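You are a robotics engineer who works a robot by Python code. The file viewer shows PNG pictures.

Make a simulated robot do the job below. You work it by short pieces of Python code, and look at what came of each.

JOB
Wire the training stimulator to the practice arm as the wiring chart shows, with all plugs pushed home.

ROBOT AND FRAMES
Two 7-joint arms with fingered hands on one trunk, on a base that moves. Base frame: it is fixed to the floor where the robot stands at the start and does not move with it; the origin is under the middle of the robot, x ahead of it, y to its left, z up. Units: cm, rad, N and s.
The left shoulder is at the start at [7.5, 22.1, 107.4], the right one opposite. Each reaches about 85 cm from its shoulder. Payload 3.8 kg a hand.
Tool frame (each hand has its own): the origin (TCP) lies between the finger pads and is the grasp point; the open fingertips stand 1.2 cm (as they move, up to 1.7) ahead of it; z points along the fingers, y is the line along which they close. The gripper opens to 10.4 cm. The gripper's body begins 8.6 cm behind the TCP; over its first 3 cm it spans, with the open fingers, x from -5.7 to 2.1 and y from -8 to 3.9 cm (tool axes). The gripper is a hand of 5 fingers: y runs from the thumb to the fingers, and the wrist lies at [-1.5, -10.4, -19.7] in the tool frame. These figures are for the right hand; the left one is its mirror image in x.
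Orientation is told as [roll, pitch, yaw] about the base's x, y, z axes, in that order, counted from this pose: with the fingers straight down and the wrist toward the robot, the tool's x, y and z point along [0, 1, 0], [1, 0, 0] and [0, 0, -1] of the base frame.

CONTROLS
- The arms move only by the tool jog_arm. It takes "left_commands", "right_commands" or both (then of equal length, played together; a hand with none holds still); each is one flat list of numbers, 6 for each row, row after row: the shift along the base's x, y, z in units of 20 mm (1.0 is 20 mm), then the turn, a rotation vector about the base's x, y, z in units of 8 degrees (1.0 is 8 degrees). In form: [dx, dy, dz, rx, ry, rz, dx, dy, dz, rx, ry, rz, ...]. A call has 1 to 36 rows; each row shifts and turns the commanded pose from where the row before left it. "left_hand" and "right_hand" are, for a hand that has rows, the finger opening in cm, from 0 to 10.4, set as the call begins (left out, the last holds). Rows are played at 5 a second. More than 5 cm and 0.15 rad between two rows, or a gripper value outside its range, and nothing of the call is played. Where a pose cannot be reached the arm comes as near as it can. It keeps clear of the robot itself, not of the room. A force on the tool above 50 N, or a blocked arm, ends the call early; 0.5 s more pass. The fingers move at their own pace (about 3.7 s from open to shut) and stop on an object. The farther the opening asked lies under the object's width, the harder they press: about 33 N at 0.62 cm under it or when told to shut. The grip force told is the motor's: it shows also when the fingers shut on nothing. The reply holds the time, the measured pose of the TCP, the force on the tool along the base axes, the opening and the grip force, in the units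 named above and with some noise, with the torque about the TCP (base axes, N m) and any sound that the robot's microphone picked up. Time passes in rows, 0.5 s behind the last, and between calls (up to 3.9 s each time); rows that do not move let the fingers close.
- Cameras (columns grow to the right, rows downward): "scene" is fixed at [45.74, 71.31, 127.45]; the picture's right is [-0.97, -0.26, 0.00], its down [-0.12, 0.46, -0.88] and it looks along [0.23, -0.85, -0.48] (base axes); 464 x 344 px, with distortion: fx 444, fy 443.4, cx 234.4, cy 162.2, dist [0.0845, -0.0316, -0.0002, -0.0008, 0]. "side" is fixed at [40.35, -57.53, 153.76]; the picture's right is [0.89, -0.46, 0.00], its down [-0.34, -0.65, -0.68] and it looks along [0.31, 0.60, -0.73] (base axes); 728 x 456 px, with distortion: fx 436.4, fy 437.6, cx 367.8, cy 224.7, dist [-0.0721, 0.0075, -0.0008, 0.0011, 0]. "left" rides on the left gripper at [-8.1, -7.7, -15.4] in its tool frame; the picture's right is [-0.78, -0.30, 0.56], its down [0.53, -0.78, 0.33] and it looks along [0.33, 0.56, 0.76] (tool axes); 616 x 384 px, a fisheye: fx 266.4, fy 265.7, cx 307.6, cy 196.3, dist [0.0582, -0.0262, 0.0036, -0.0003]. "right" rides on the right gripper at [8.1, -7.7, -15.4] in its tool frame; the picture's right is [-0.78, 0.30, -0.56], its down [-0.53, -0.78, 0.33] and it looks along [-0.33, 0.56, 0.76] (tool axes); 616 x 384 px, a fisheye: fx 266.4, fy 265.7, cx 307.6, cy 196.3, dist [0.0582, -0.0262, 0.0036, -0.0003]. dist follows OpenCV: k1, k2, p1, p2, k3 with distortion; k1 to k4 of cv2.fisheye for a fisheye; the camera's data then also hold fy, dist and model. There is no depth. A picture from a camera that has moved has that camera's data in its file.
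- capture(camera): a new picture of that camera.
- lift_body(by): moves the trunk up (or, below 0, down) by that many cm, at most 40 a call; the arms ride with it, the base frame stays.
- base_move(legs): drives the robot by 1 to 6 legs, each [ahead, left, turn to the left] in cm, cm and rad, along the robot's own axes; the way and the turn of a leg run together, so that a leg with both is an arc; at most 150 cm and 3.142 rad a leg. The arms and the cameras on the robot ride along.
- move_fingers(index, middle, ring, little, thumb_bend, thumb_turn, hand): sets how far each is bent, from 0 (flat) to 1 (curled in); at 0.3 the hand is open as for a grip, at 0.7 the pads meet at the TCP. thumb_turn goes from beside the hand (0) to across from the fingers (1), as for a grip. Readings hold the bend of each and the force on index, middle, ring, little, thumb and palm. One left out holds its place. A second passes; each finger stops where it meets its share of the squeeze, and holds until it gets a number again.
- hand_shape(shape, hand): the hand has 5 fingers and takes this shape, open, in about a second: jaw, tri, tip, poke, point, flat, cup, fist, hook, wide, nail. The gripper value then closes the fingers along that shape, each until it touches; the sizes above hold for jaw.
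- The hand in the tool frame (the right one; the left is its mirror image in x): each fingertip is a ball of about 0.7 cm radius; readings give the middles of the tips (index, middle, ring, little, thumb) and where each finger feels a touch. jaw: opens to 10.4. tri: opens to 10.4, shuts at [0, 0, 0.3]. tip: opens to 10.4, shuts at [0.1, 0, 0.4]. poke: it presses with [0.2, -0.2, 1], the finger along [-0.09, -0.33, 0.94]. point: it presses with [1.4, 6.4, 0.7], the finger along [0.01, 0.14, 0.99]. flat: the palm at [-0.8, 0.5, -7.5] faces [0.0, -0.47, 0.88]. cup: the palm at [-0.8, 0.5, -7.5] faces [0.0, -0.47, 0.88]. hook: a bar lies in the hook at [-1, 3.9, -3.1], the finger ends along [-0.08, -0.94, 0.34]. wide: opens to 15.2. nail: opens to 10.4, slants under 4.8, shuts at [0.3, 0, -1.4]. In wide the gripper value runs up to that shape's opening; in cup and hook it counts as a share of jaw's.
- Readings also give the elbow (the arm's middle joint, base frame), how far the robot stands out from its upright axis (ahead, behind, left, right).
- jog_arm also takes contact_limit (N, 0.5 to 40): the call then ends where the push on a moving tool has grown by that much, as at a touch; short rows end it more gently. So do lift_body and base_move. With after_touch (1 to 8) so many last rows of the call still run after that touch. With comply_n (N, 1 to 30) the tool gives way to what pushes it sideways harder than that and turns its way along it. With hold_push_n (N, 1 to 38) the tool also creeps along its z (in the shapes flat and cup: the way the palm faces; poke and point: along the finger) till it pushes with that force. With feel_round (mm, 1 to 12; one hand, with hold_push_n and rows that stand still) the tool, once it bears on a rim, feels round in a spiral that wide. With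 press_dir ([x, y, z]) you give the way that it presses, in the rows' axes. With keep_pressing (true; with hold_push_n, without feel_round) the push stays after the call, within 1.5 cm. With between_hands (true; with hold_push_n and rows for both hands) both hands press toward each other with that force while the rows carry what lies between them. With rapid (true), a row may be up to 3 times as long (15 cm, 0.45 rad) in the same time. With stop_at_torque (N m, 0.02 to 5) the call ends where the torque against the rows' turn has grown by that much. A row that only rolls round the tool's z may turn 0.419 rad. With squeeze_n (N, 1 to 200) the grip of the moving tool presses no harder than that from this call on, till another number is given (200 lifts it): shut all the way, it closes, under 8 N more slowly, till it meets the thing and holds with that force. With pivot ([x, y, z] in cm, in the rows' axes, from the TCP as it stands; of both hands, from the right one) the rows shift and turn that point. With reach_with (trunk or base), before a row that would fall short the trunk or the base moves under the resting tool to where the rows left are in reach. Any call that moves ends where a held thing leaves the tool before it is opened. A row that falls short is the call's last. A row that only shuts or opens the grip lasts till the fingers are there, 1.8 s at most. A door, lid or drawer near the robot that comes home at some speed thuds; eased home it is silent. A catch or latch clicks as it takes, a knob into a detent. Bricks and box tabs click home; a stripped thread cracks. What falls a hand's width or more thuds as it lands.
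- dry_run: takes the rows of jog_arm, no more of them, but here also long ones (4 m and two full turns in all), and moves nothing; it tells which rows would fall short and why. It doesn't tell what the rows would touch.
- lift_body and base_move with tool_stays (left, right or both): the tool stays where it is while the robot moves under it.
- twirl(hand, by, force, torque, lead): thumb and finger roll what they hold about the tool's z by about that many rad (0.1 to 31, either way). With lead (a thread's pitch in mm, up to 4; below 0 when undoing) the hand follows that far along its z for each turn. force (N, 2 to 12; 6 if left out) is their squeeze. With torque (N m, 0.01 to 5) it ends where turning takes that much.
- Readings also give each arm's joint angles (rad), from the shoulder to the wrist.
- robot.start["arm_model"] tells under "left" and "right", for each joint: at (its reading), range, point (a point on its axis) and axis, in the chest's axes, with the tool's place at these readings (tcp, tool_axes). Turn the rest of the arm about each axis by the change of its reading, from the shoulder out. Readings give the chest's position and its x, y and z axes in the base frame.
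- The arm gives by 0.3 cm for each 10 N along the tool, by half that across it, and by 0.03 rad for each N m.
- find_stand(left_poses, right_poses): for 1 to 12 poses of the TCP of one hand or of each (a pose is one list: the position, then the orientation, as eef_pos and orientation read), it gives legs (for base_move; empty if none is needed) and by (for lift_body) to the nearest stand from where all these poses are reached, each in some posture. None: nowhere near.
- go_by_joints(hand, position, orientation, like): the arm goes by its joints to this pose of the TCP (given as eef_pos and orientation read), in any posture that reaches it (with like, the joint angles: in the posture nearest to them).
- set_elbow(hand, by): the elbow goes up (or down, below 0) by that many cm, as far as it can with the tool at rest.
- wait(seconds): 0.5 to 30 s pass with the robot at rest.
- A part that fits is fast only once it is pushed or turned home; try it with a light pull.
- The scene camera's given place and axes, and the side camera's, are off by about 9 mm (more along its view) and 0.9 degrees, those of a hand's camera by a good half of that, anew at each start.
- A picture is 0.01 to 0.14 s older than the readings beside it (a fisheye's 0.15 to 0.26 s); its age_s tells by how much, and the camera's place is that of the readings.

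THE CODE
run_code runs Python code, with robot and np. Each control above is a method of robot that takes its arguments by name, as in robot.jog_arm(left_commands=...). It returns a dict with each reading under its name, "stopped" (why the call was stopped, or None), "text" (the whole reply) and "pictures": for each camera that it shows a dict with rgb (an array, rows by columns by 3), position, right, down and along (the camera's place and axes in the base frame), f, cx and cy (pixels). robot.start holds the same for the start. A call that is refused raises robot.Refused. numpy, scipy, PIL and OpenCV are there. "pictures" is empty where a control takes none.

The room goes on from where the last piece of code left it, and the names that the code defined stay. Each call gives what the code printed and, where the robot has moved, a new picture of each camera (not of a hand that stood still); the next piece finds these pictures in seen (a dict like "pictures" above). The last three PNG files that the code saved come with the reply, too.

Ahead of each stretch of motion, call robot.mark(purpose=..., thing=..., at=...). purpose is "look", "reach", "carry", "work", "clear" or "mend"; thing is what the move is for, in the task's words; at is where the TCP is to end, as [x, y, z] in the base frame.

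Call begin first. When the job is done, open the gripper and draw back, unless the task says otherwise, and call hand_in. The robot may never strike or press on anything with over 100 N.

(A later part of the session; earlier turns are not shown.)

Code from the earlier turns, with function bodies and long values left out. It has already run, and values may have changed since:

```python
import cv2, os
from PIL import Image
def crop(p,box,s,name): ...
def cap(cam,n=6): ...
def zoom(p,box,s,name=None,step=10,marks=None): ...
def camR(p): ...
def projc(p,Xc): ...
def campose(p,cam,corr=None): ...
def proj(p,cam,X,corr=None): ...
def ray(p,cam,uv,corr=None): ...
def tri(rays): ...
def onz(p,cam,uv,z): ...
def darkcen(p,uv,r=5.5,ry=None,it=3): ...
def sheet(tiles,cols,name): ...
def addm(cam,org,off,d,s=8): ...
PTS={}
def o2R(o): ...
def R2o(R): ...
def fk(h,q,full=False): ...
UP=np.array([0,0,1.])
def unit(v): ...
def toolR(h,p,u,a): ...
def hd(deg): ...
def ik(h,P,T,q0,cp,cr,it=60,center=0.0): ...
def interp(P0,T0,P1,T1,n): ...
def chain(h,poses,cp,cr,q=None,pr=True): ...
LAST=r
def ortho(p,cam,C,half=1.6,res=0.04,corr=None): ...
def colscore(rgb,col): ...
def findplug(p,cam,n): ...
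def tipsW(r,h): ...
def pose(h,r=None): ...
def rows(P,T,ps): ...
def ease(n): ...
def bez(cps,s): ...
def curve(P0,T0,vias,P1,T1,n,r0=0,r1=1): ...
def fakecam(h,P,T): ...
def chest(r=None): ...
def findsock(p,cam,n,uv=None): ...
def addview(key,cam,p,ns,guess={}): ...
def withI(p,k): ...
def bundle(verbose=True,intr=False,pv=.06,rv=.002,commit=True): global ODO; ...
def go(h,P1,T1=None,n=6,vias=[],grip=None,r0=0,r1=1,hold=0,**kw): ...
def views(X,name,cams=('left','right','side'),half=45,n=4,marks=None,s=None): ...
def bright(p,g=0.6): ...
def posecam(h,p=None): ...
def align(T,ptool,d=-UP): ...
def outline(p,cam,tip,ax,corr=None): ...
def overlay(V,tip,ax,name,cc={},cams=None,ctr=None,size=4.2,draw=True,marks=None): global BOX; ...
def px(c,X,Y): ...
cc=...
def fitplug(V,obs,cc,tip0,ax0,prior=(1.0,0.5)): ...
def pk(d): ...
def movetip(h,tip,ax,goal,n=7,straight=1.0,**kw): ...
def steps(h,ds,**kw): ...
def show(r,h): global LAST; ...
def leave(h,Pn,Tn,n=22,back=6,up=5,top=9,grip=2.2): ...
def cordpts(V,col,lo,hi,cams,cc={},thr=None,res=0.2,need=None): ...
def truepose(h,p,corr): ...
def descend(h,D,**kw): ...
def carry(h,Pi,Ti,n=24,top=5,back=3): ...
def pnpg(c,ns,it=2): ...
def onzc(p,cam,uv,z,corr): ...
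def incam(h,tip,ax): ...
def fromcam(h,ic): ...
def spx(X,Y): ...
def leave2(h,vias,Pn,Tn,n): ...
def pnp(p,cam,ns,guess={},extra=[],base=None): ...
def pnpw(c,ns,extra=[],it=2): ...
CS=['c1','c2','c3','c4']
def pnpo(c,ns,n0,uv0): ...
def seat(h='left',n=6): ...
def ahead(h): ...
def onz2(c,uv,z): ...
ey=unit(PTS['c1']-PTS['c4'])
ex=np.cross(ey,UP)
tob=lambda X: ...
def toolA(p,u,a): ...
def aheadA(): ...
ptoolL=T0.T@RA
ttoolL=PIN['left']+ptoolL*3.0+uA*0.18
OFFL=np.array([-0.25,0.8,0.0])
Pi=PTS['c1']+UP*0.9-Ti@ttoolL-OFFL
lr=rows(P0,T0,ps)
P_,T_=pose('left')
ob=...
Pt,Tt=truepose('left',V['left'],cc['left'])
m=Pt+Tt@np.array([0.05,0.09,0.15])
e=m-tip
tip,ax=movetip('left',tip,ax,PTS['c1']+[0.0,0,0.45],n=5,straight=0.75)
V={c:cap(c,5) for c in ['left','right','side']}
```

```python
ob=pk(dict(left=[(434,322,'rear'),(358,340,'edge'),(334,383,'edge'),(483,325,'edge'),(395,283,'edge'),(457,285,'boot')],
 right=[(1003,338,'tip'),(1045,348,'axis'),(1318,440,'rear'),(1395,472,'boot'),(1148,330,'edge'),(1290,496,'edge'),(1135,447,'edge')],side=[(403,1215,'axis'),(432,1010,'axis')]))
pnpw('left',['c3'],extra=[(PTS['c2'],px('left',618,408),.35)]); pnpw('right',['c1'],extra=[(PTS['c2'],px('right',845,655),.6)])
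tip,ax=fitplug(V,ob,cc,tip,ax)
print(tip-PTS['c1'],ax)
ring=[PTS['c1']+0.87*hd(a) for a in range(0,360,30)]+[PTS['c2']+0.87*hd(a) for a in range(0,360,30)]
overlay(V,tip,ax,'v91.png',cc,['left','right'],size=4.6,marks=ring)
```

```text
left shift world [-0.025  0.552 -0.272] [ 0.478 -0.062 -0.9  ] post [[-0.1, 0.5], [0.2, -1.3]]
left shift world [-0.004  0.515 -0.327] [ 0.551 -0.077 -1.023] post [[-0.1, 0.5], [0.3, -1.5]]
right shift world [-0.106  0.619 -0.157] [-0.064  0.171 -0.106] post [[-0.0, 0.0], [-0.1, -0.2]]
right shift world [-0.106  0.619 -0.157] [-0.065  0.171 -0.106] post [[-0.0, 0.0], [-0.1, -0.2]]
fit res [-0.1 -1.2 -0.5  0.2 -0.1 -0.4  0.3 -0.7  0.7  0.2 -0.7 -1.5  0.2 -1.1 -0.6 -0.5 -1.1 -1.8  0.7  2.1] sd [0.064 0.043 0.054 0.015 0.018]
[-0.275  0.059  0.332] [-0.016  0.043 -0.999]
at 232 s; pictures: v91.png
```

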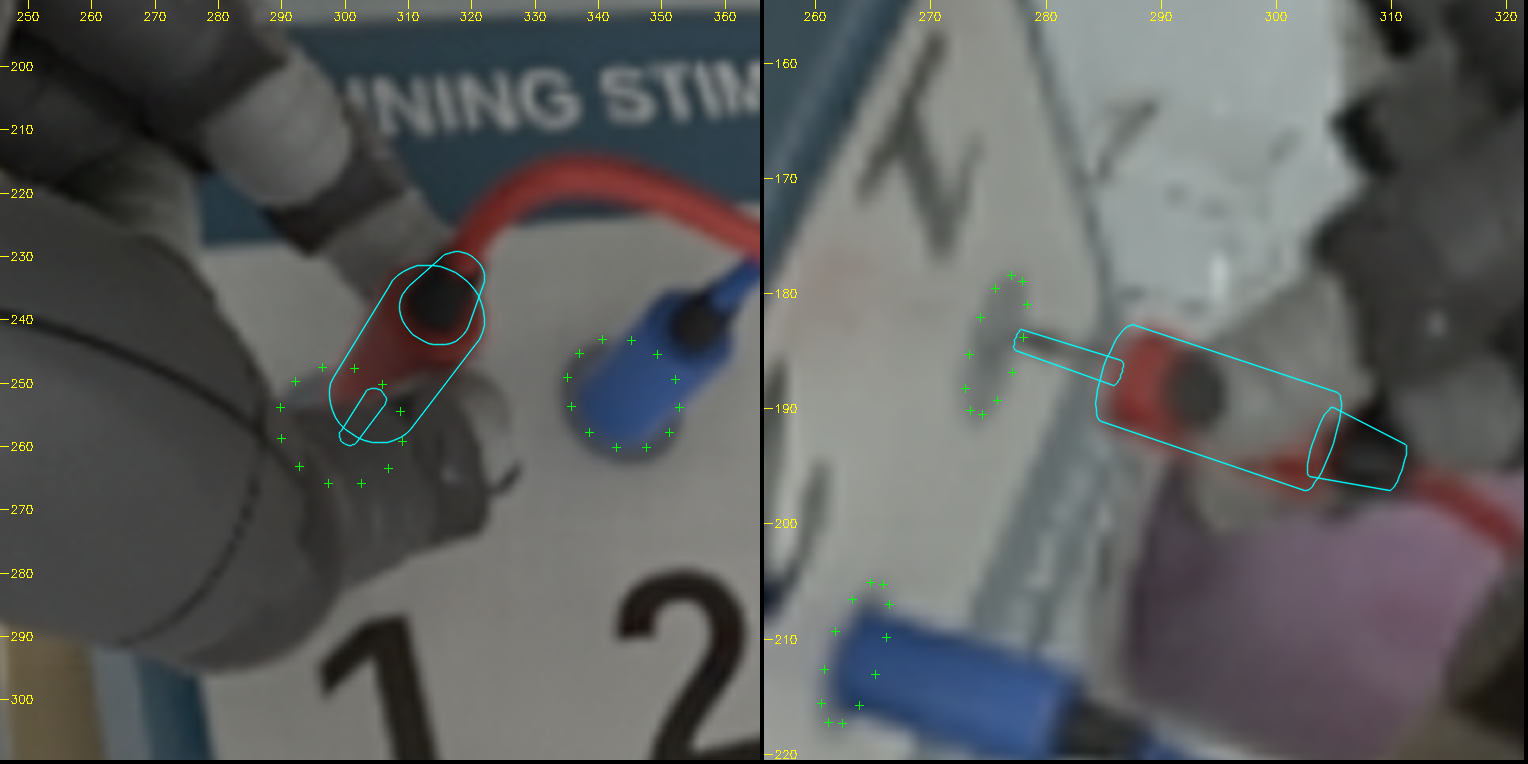

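```python
robot.mark(purpose='work',thing='red plug into channel 1',at=[85.25,19.62,83.6])
d=steps('left',[(0.08,-0.1,-0.12),(0.03,-0.03,-0.2),(0,0,-0.2),(0,0,-0.2),(0,0,-0.2),(0,0,-0.2),(0,0,-0.2),(0,0,0),(0,0,0)],contact_limit=5)
print(aheadA())
V={c:cap(c,5) for c in ['left','right']}
overlay(V,tip-UP,ax,'v92.png',cc,['left','right'],draw=False,size=4.6)
```

```text
t 233.3 stopped: stopped in row 6 (left hand): the force on the tool changed by as much as was asked; the commanded pose now lies on the row's line, as far along as the tool got
  pos [85.34, 19.65, 84.88] [-0.862, 0.099, -0.035] F [-0.4, -0.9, 0.8] meanF None tq [-0.04, -0.01, -0.02]
  open 0.83 grip 11.6 [9.6, 0.0, 0.0, 0.1, 9.4, 0.0] touch [[0.01, 0.58, 0.23], None, None, None, [0.02, -0.52, 0.09]] tips [-0.11, 1.01, 0.29] [-0.1, -1.11, 0.4] elbow [48.15, 49.9, 106.76]
  moved [ 0.19 -0.1  -0.61]
-0.21777746547638094
at 233 s; pictures: scene, left, side, v92.png
```

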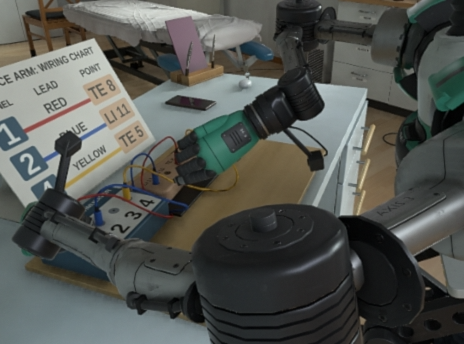

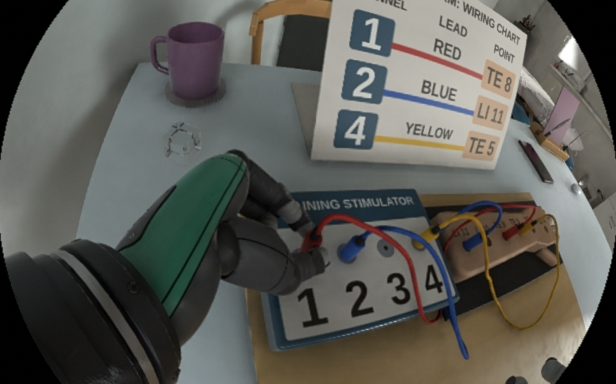

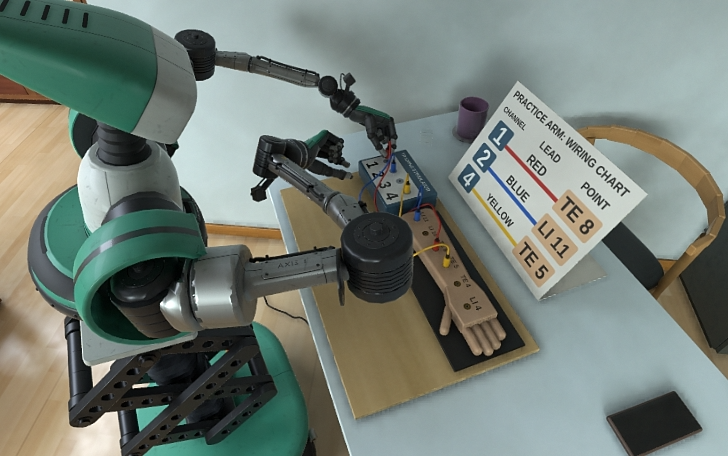

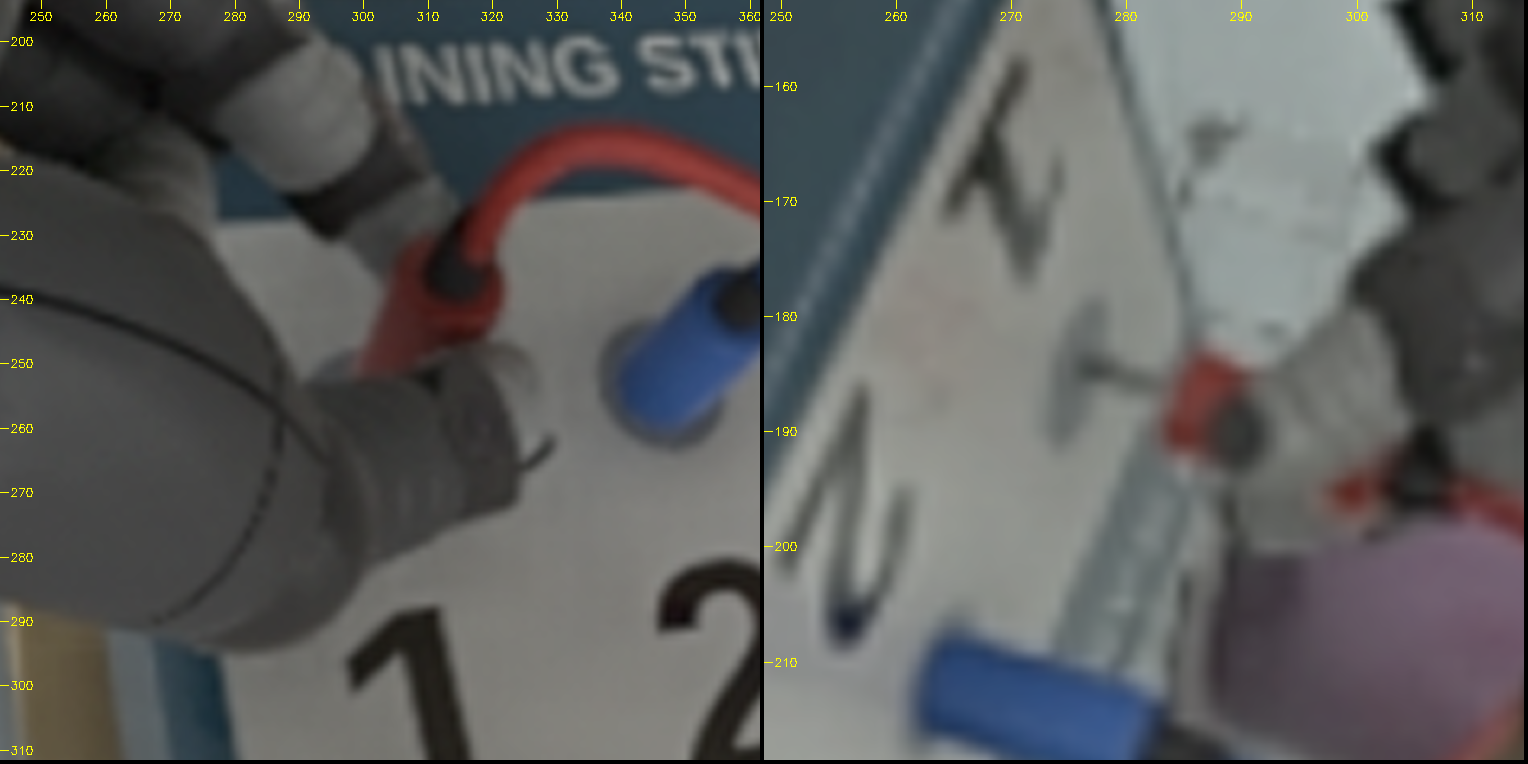

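```python
V={c:cap(c,12) for c in ['left','right','side']}
pnpw('left',[],extra=[(PTS['c2'],np.array([346.3,253.2]),.2)],it=1)
pnpw('right',[],extra=[(PTS['c1'],np.array([275.5,184.8]),.2)],it=1)
def rect(c,x0,x1,y0,y1,s=70):
    xs=np.linspace(x1,x0,int((x1-x0)*s)); ys=np.linspace(y1,y0,int((y1-y0)*s))
    Y,X_=np.meshgrid(ys,xs); P=PTS['c1']+X_.reshape(-1,1)*ex+Y.reshape(-1,1)*ey
    uv=proj(V[c],c,P,cc.get(c)).reshape(X_.shape+(2,)).astype(np.float32)
    o=cv2.remap(bright(V[c],.6)['rgb'],uv[...,0],uv[...,1],cv2.INTER_CUBIC)
    for k in CS:
        b=tob(PTS[k]); cv2.circle(o,(int((y1-b[1])*s),int((x1-b[0])*s)),int(.9*s),(0,255,0),1,cv2.LINE_AA)
    return o
Image.fromarray(rect('left',-5,5,-15,3,80)).save('v93.png')
overlay(V,PTS['c1'],-UP,'v94.png',cc,['left','right','side'],draw=False,size=3)
```

```text
left shift world [-0.022  0.789 -0.026] [ 0.071 -0.049  0.046] post [[-0.0, -0.0]]
right shift world [-0.129  0.634 -0.135] [-0.073  0.16  -0.064] post [[-0.0, 0.0]]
at 233 s; pictures: v93.png, v94.png
```

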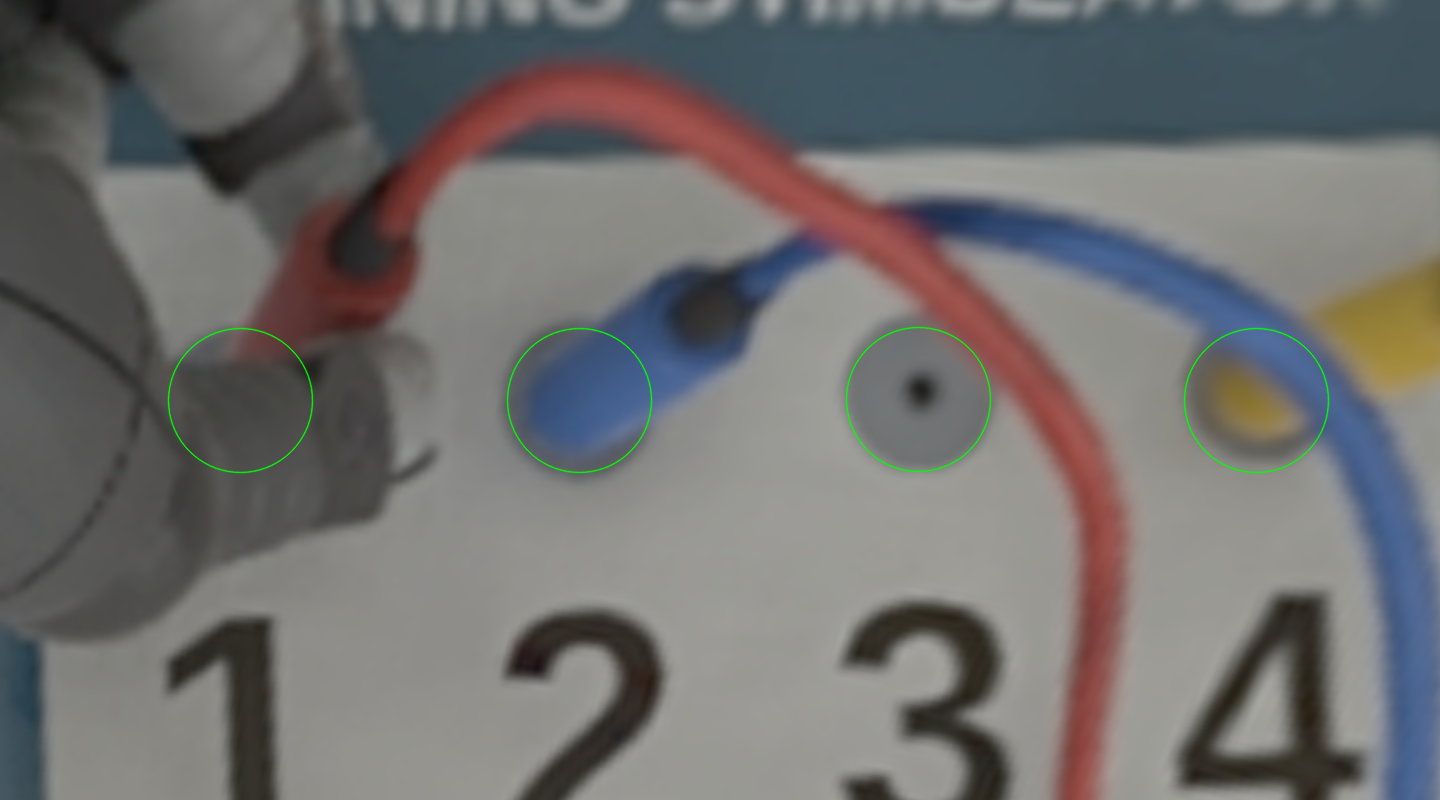

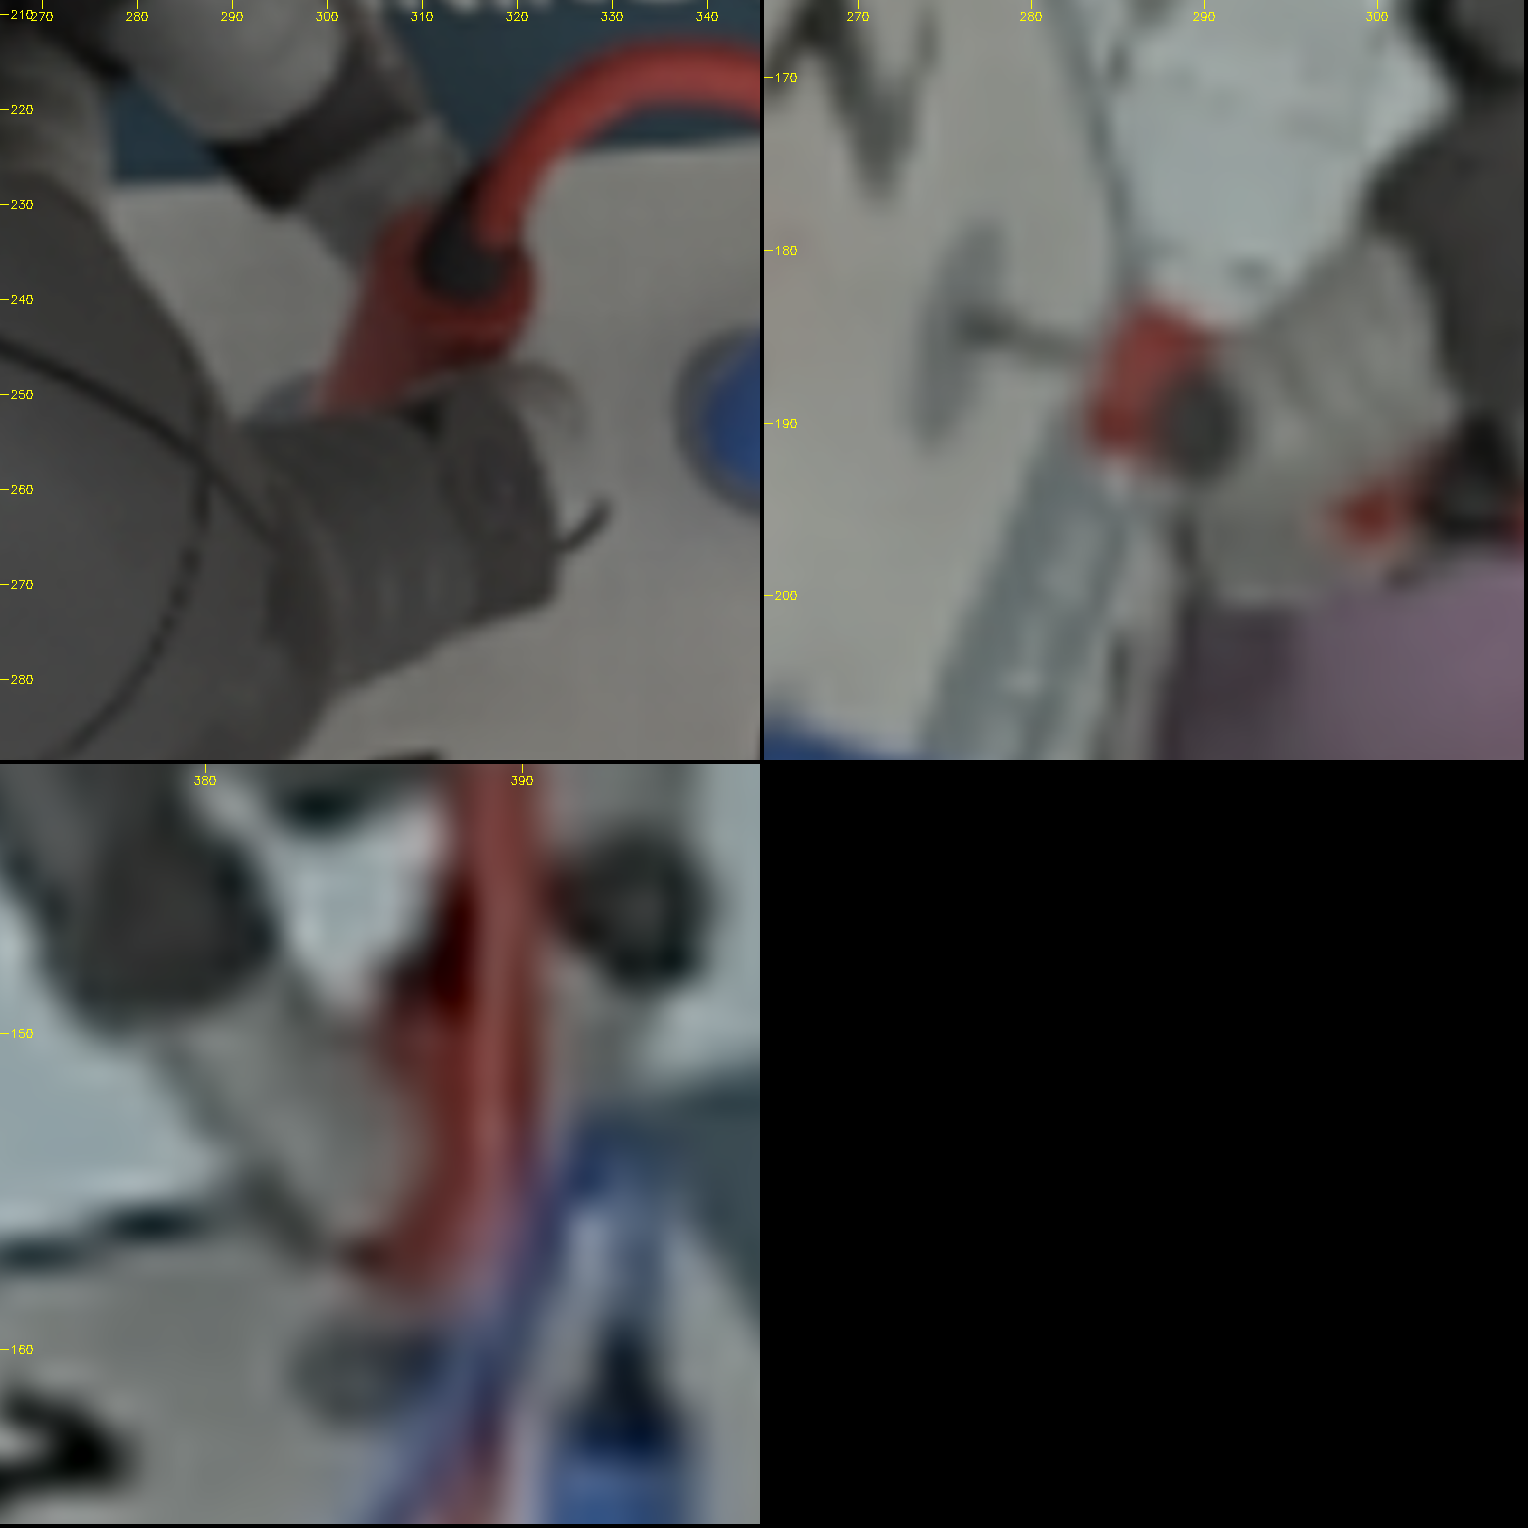

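```python
def rp(X,Y): return proj(V['left'],'left',PTS['c1']+(5-Y/80)*ex+(3-X/80)*ey,cc['left'])[0]
exl=[(PTS['c2'],rp(579,401),.15),(PTS['c3'],rp(920,393),.15),(PTS['c4'],rp(1262,385),.3),(PTS['c1'],rp(239,409),.3)]
pnpw('left',[],extra=exl,it=1); pnpw('right',[],extra=[(PTS['c1'],px('right',953,338),.2)],it=1)
ob=pk(dict(left=[(452,283,'rear'),(368,262,'edge'),(345,322,'edge'),(319,390,'edge'),(535,292,'edge'),(400,211,'edge')],
 right=[(960,322,'tip'),(1040,345,'axis'),(1470,492,'axis'),(1160,288,'edge'),(1205,310,'edge'),(1375,555,'edge'),(1125,472,'edge')],side=[(415,1275,'axis')]))
tip,ax=fitplug(V,ob,cc,PTS['c1'].copy(),-UP)
print(tip-PTS['c1'],ax)
Pt,Tt=truepose('left',V['left'],cc['left']); print(Pt-pose('left')[0])
m=Pt+Tt@np.array([0.02,0.0,0.15]); e=m-tip; print('touch mid: along',e@ax,'off',e-ax*(e@ax),'rel c1',m-PTS['c1'])
overlay(V,tip,ax,'v95.png',cc,['left','right','side'],size=3,ctr=PTS['c1']+UP*1.8,marks=ring+[PTS['c1']])
```

```text
left shift world [ 0.121  0.748 -0.005] [ 0.405 -0.202 -0.917] post [[0.0, -0.0], [0.0, 0.1], [0.0, 0.2], [-0.1, -0.4]]
right shift world [-0.137  0.655 -0.139] [-0.066  0.168 -0.038] post [[-0.0, -0.0]]
fit res [-0.  -1.5 -0.8 -0.1  0.7 -1.6 -1.8  0.3 -0.  -0.4 -0.5 -2.4 -1.7 -1.1 -1.5  2.9] sd [0.088 0.046 0.066 0.017 0.027]
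[-0.242  0.077  0.118] [-0.097  0.024 -0.995]
[-0.116  0.716  0.124]
touch mid: along -3.0482729664517394 off [-0.174  0.006  0.017] rel c1 [-0.12   0.01   3.169]
at 233 s; pictures: v95.png
```

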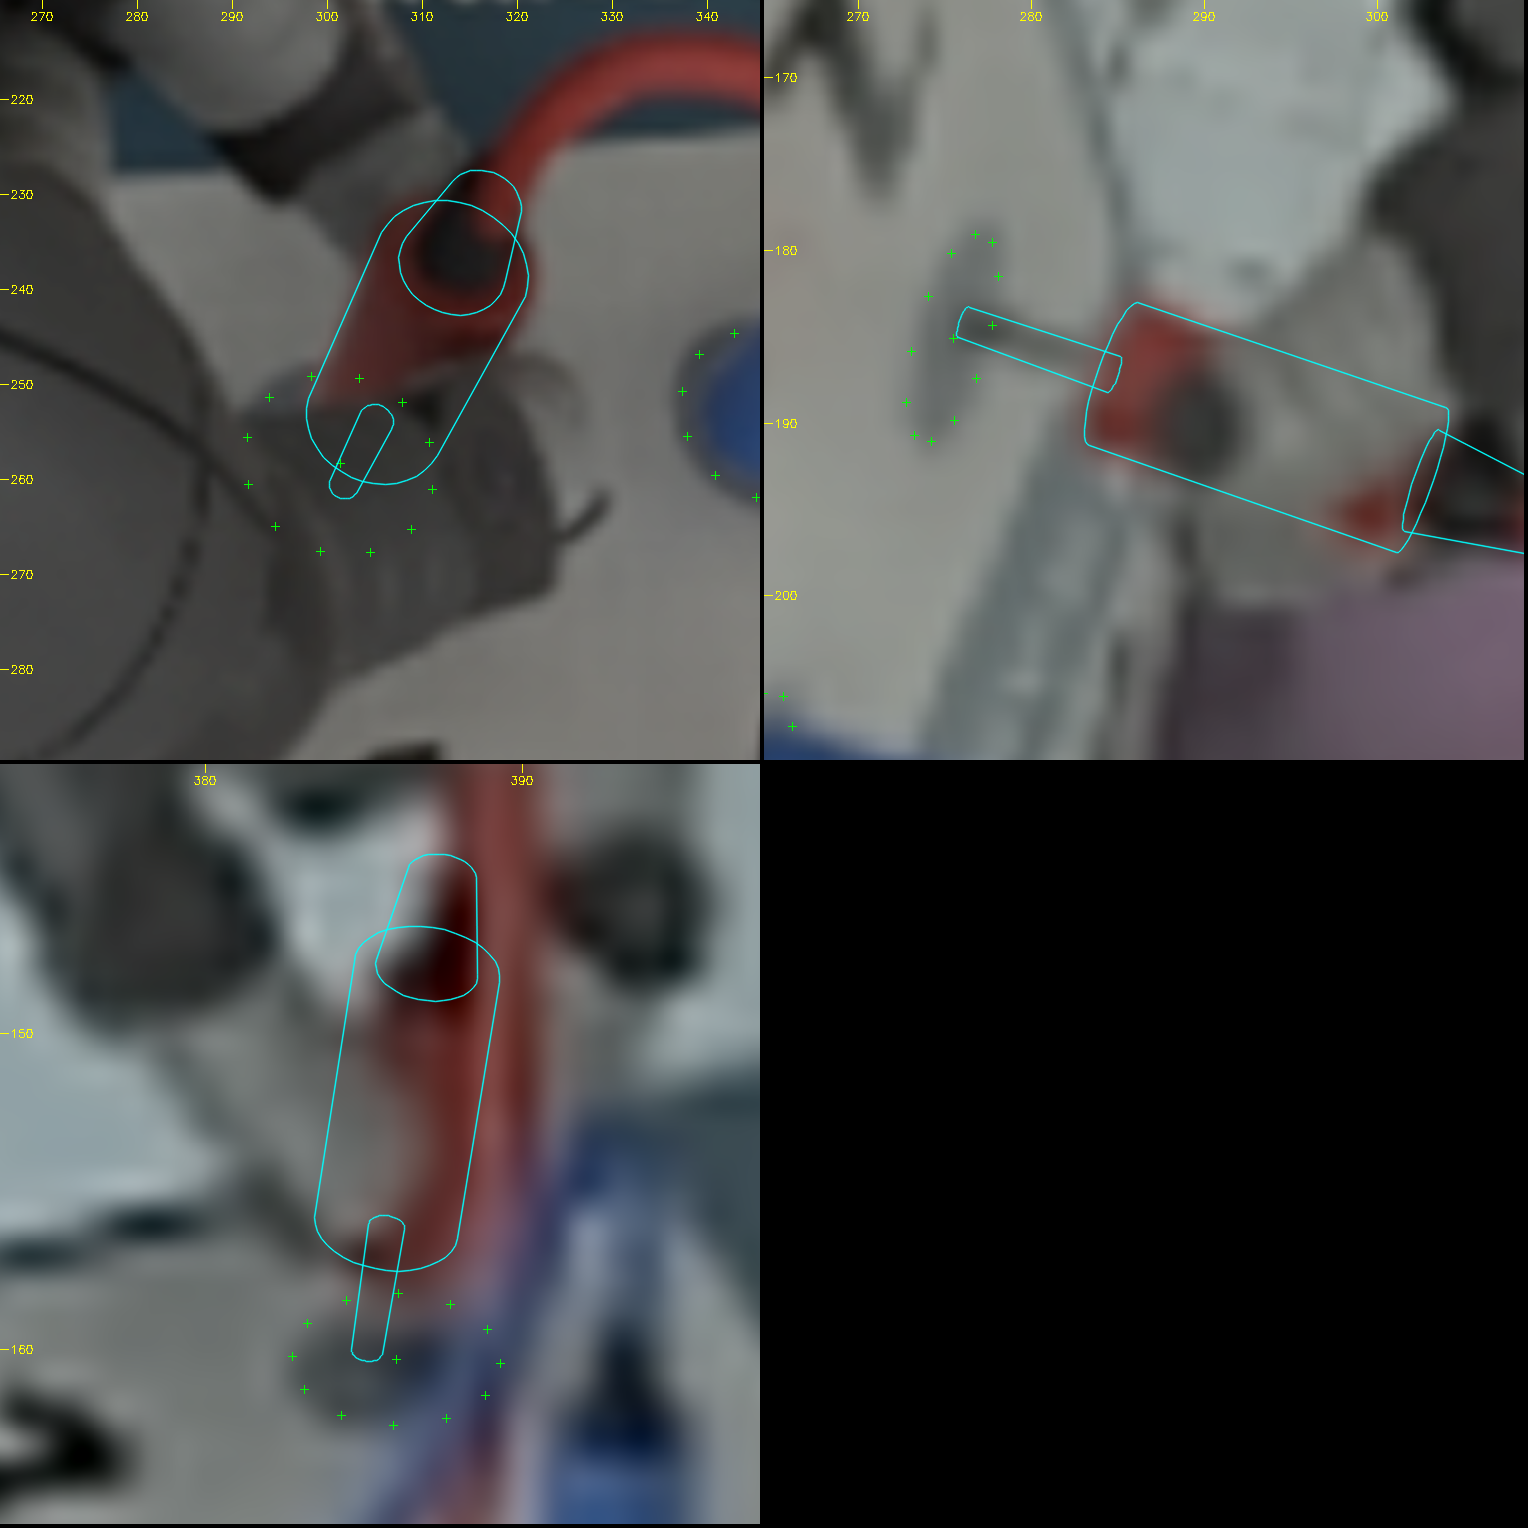

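```python
from scipy.ndimage import map_coordinates, gaussian_filter
V={c:cap(c,16) for c in ['left','right','side']}
def chan(p):
    f=p['rgb'].astype(float); Yl=f@[.299,.587,.114]; return Yl,f[...,0]-Yl,f[...,2]-Yl
t=[]
for c,box,s in [('left',(288,222,328,262),12),('right',(268,172,308,212),12),('side',(374,142,398,166),20)]:
    Yl,Cr,Cb=chan(V[c]); sl=np.s_[box[1]:box[3],box[0]:box[2]]
    for A in (Yl,Cr):
        g=np.clip((A-A[sl].min())/(A[sl].max()-A[sl].min()),0,1)*255
        t.append(zoom(np.dstack([g]*3).astype(np.uint8),box,s,None,5))
sheet(t,2,'v96.png')
Yl,Cr,Cb=chan(V['left'])
for y in range(232,254,2): print(y,np.round(Yl[y,295:311]).astype(int),np.round(Cr[y,295:311]).astype(int))
```

```text
232 [67 70 65 52 41 37 37 36 34 33 31 29 28 28 27 23] [ 0  0  0  0  0  0  0  0  1  1  4  8 13 16 17 14]
234 [80 80 81 77 67 51 40 37 35 33 27 24 25 25 21 11] [ 0  0  0  0  0 -1  0 -1  1  4  9 15 18 18 14  9]
236 [78 77 79 80 81 76 62 47 38 34 28 25 23 21 14  8] [ 0  0  0  0  0  0  0  1  3  8 14 18 20 17 11  5]
238 [78 77 77 78 80 79 77 67 53 40 30 26 24 22 18 11] [ 0  0  0  0  0  0  0  2  6 12 18 21 21 19 15  9]
240 [78 78 77 78 79 79 76 68 53 36 29 27 25 24 22 19] [ 0  0  0  0  0  0  2  5  9 14 18 20 21 21 20 18]
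242 [79 79 79 79 80 80 75 60 42 31 29 28 26 25 21 20] [ 0  0  0  0  0  0  3  8 13 16 18 19 20 20 21 21]
244 [78 78 77 77 78 78 62 46 34 31 29 28 27 25 23 22] [ 0  0  0  0  0  2  7 12 16 18 19 19 18 18 18 18]
246 [77 77 78 80 80 71 53 38 33 31 29 28 27 25 23 21] [ 0  0  0  0  2  7 11 16 18 19 19 18 18 18 17 16]
248 [74 69 62 59 58 51 41 35 32 30 28 27 26 25 24 23] [ 0 -1  0  2  7 12 16 19 20 20 20 19 18 16 15 12]
250 [48 44 46 49 51 43 37 34 32 30 29 27 26 28 29 28] [-1 -1  1  5 11 15 17 18 18 18 17 16 13 10  7  4]
252 [42 41 42 42 40 33 31 30 31 31 27 25 22 18 12 10] [-1  0  1  4  6  9  9  8  8  7  7  5  4  2  2  0]
at 233 s; pictures: v96.png
```

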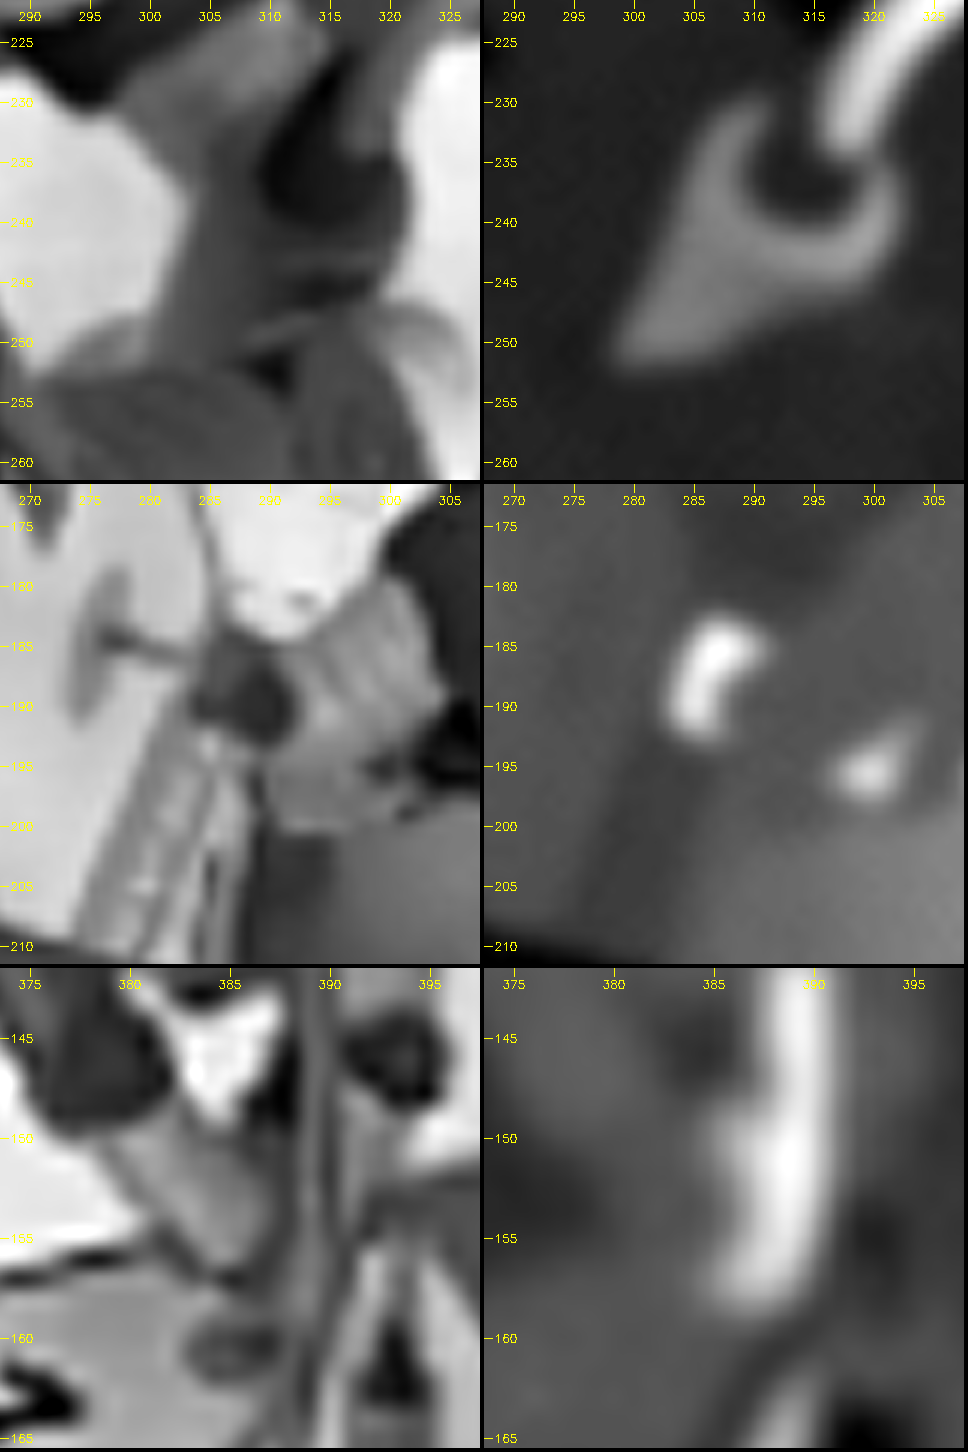

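```python
d=steps('left',[(0,0,0.25),(0.12,-0.11,0.05),(0.03,-0.03,-0.05)]+[(0,0,-0.15)]*7+[(0,0,0)]*2,contact_limit=4)
print(aheadA())
V={c:cap(c,8) for c in ['left','right','side']}
overlay(V,PTS['c1'],-UP,'v97.png',cc,['left','right','side'],draw=False,size=3)
```

```text
t 236.1 stopped: stopped in row 11 (left hand): the force on the tool changed by as much as was asked; the commanded pose now lies on the row's line, as far along as the tool got
  pos [85.27, 19.33, 84.41] [-0.862, 0.098, -0.038] F [-0.4, -4.3, 1.5] meanF None tq [0.03, 0.02, 0.0]
  open 0.89 grip 15.3 [0.1, 0.1, 0.0, 0.1, 0.0, 0.1] touch None tips [-0.4, 0.23, 0.07] [0.12, -0.57, 0.1] elbow [48.72, 49.88, 106.51]
  moved [-0.07 -0.32 -0.47]
None
at 236 s; pictures: scene, left, side, v97.png
```

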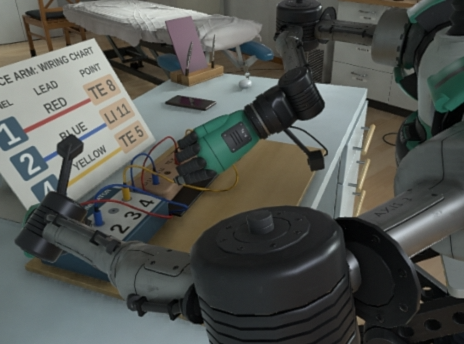

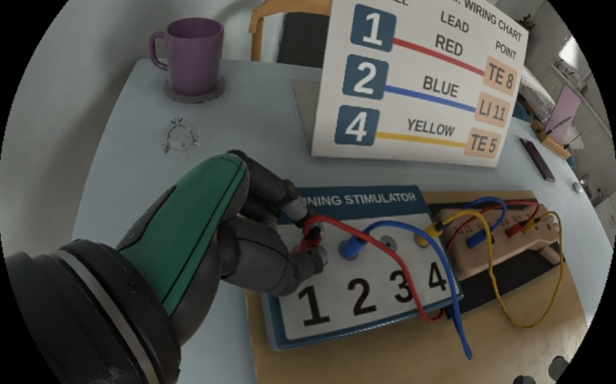

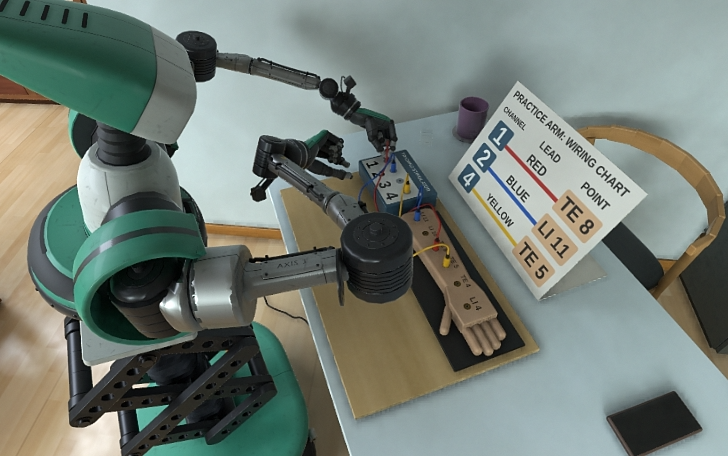

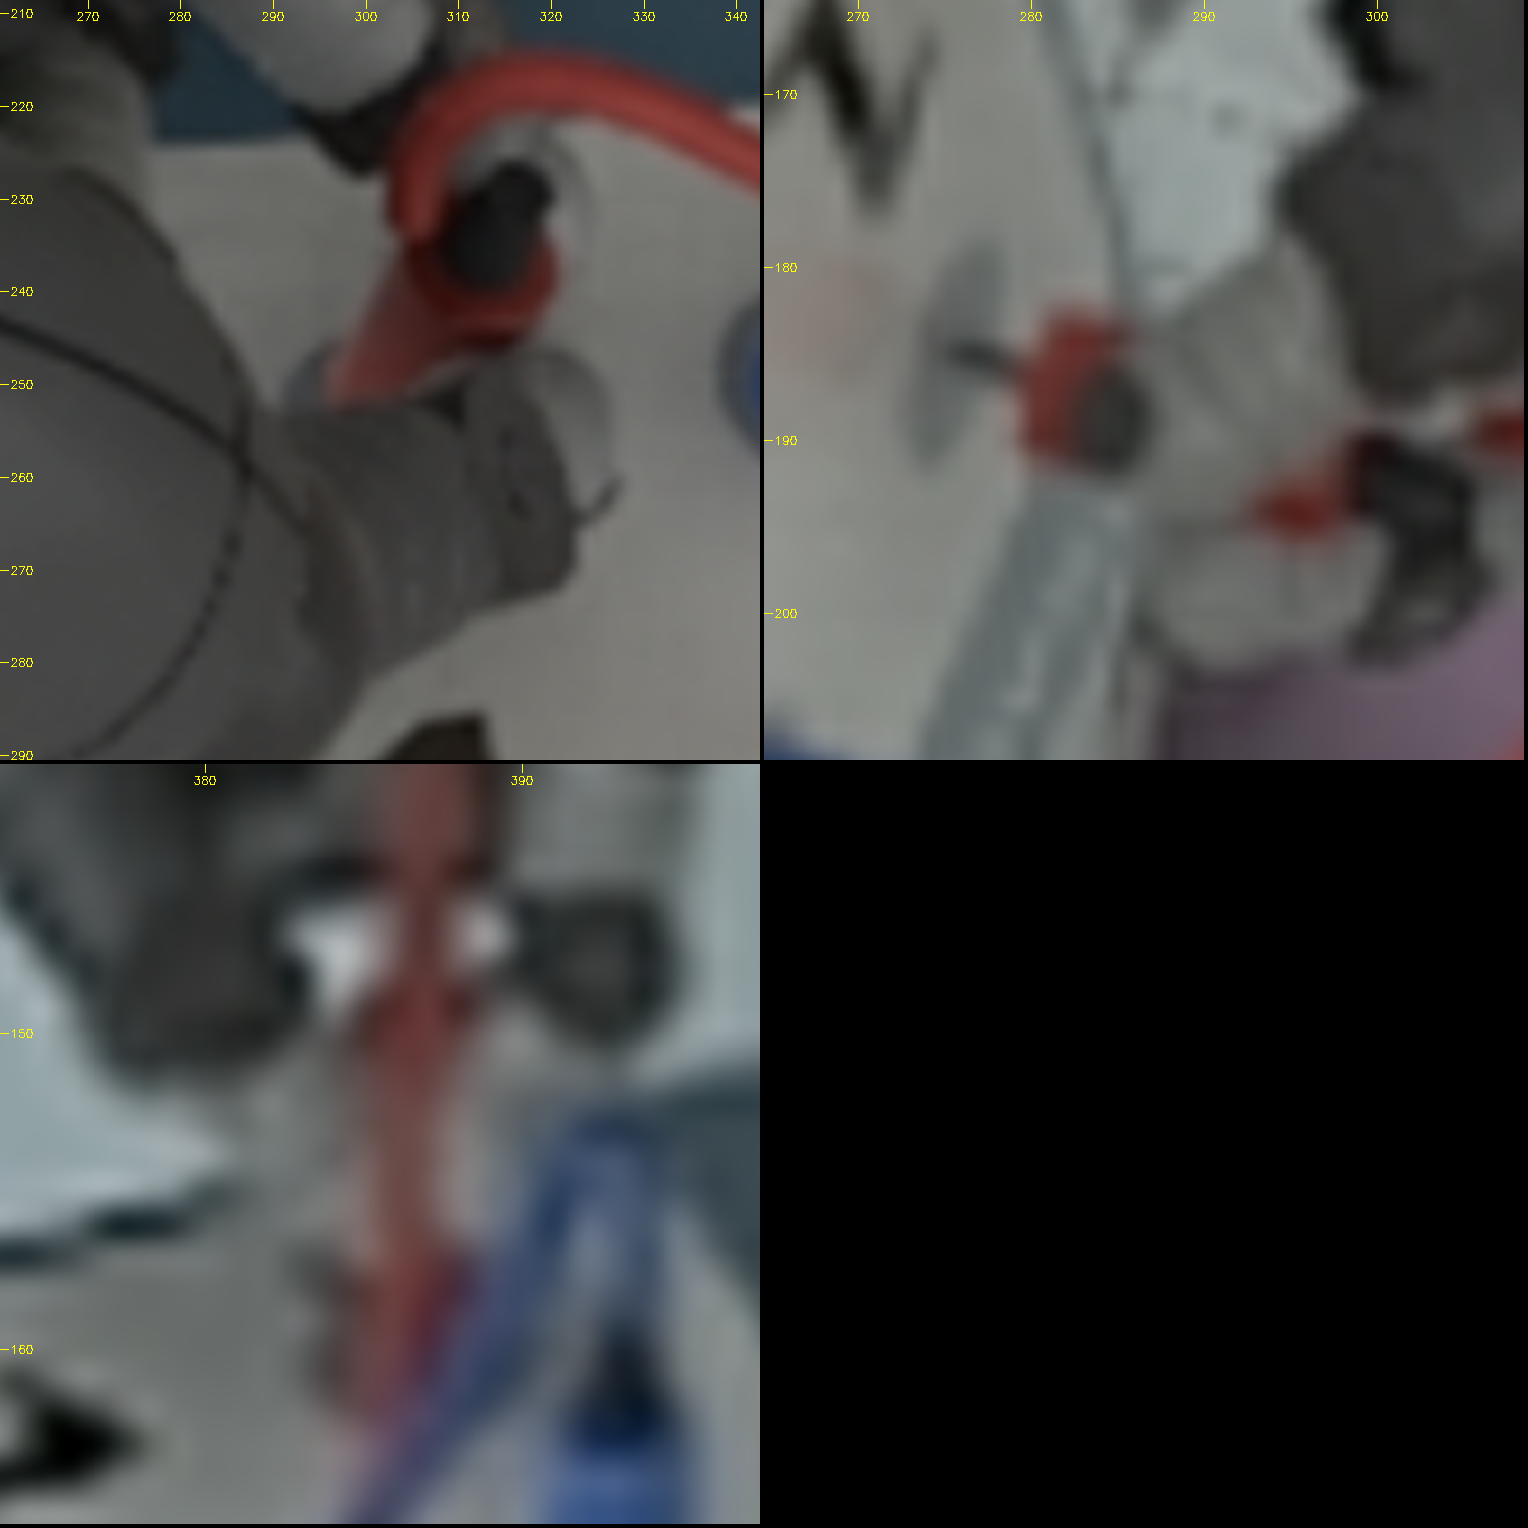

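```python
print(LAST['text'])
show(robot.wait(seconds=0.5),'left')
V={c:cap(c,4) for c in ['left','right','side','scene']}
overlay(V,PTS['c1'],-UP,'v98.png',cc,['left','right','side','scene'],draw=False,size=4.5,ctr=PTS['c1']+UP*3)
```

```text
time: 236.1
left_eef_pos: [85.27, 19.33, 84.41]
left_orientation: [-0.862, 0.098, -0.038]
left_contact_force: [-0.4, -4.3, 1.5]
left_wrist_torque: [0.03, 0.02, 0.0]
left_opening: 0.89
left_finger_force: 15.3
left_shape: tip
left_bend: [0.72, 1.0, 1.0, 1.0, 0.68, 1.0]
left_finger forces: [0.1, 0.1, 0.0, 0.1, 0.0, 0.1]
left_fingertips: [[-0.4, 0.23, 0.07], [0.75, -0.25, -5.74], [2.52, -0.45, -6.54], [3.68, -0.55, -7.12], [0.12, -0.57, 0.1]]
left_joint angles: [1.805, 0.988, -1.868, 1.546, 2.238, -0.426, 0.382]
left_elbow: [48.72, 49.88, 106.51]
right_eef_pos: [70.0, 10.92, 91.51]
right_orientation: [-0.949, 0.057, 1.272]
right_contact_force: [-1.1, -0.8, 1.2]
right_wrist_torque: [0.01, -0.03, 0.0]
right_opening: 2.51
right_finger_force: 0.0
right_shape: tip
right_bend: [0.58, 0.93, 0.95, 0.96, 0.6, 1.0]
right_finger forces: [0.0, 0.0, 0.1, 0.0, 0.0, 0.1]
right_fingertips: [[0.05, 2.08, 0.43], [-0.71, -0.32, -4.7], [-2.46, -0.68, -5.55], [-3.76, -0.8, -6.15], [0.01, -2.0, 0.28]]
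right_joint angles: [1.861, 0.408, -1.696, 2.238, 0.49, -1.365, 0.374]
right_elbow: [57.69, -26.41, 108.37]
left joints allow a turn about the tool's z of: [1.396, -2.094]
trunk travel left (down, up): [-16.0, 29.7]
robot x, y, heading: [22.66, 4.98, -0.001]
stands out: [67.9, 38.1, 52.0, 37.3]
chest position: [26.12, 4.8, 108.23]
chest axes: [[0.9737, -0.0021, -0.228], [0.0023, 1.0, 0.0007], [0.228, -0.0012, 0.9737]]
stopped in row 11 (left hand): the force on the tool changed by as much as was asked; the commanded pose now lies on the row's line, as far along as the tool got
t 236.6 stopped: None
  pos [85.36, 19.17, 84.5] [-0.861, 0.098, -0.039] F [-1.5, -3.9, 2.1] meanF [-0.9, -4.53, 2.06] tq [0.01, -0.04, -0.03]
  open 0.72 grip 15.3 [5.5, 0.0, 0.0, 0.0, 3.5, 0.0] touch [[0.03, 0.46, -0.4], None, None, None, [0.2, -0.19, -0.23]] tips [-0.15, 0.44, 0.18] [0.12, -0.76, 0.09] elbow [48.62, 49.7, 106.45]
at 237 s; pictures: scene, side, v98.png
```

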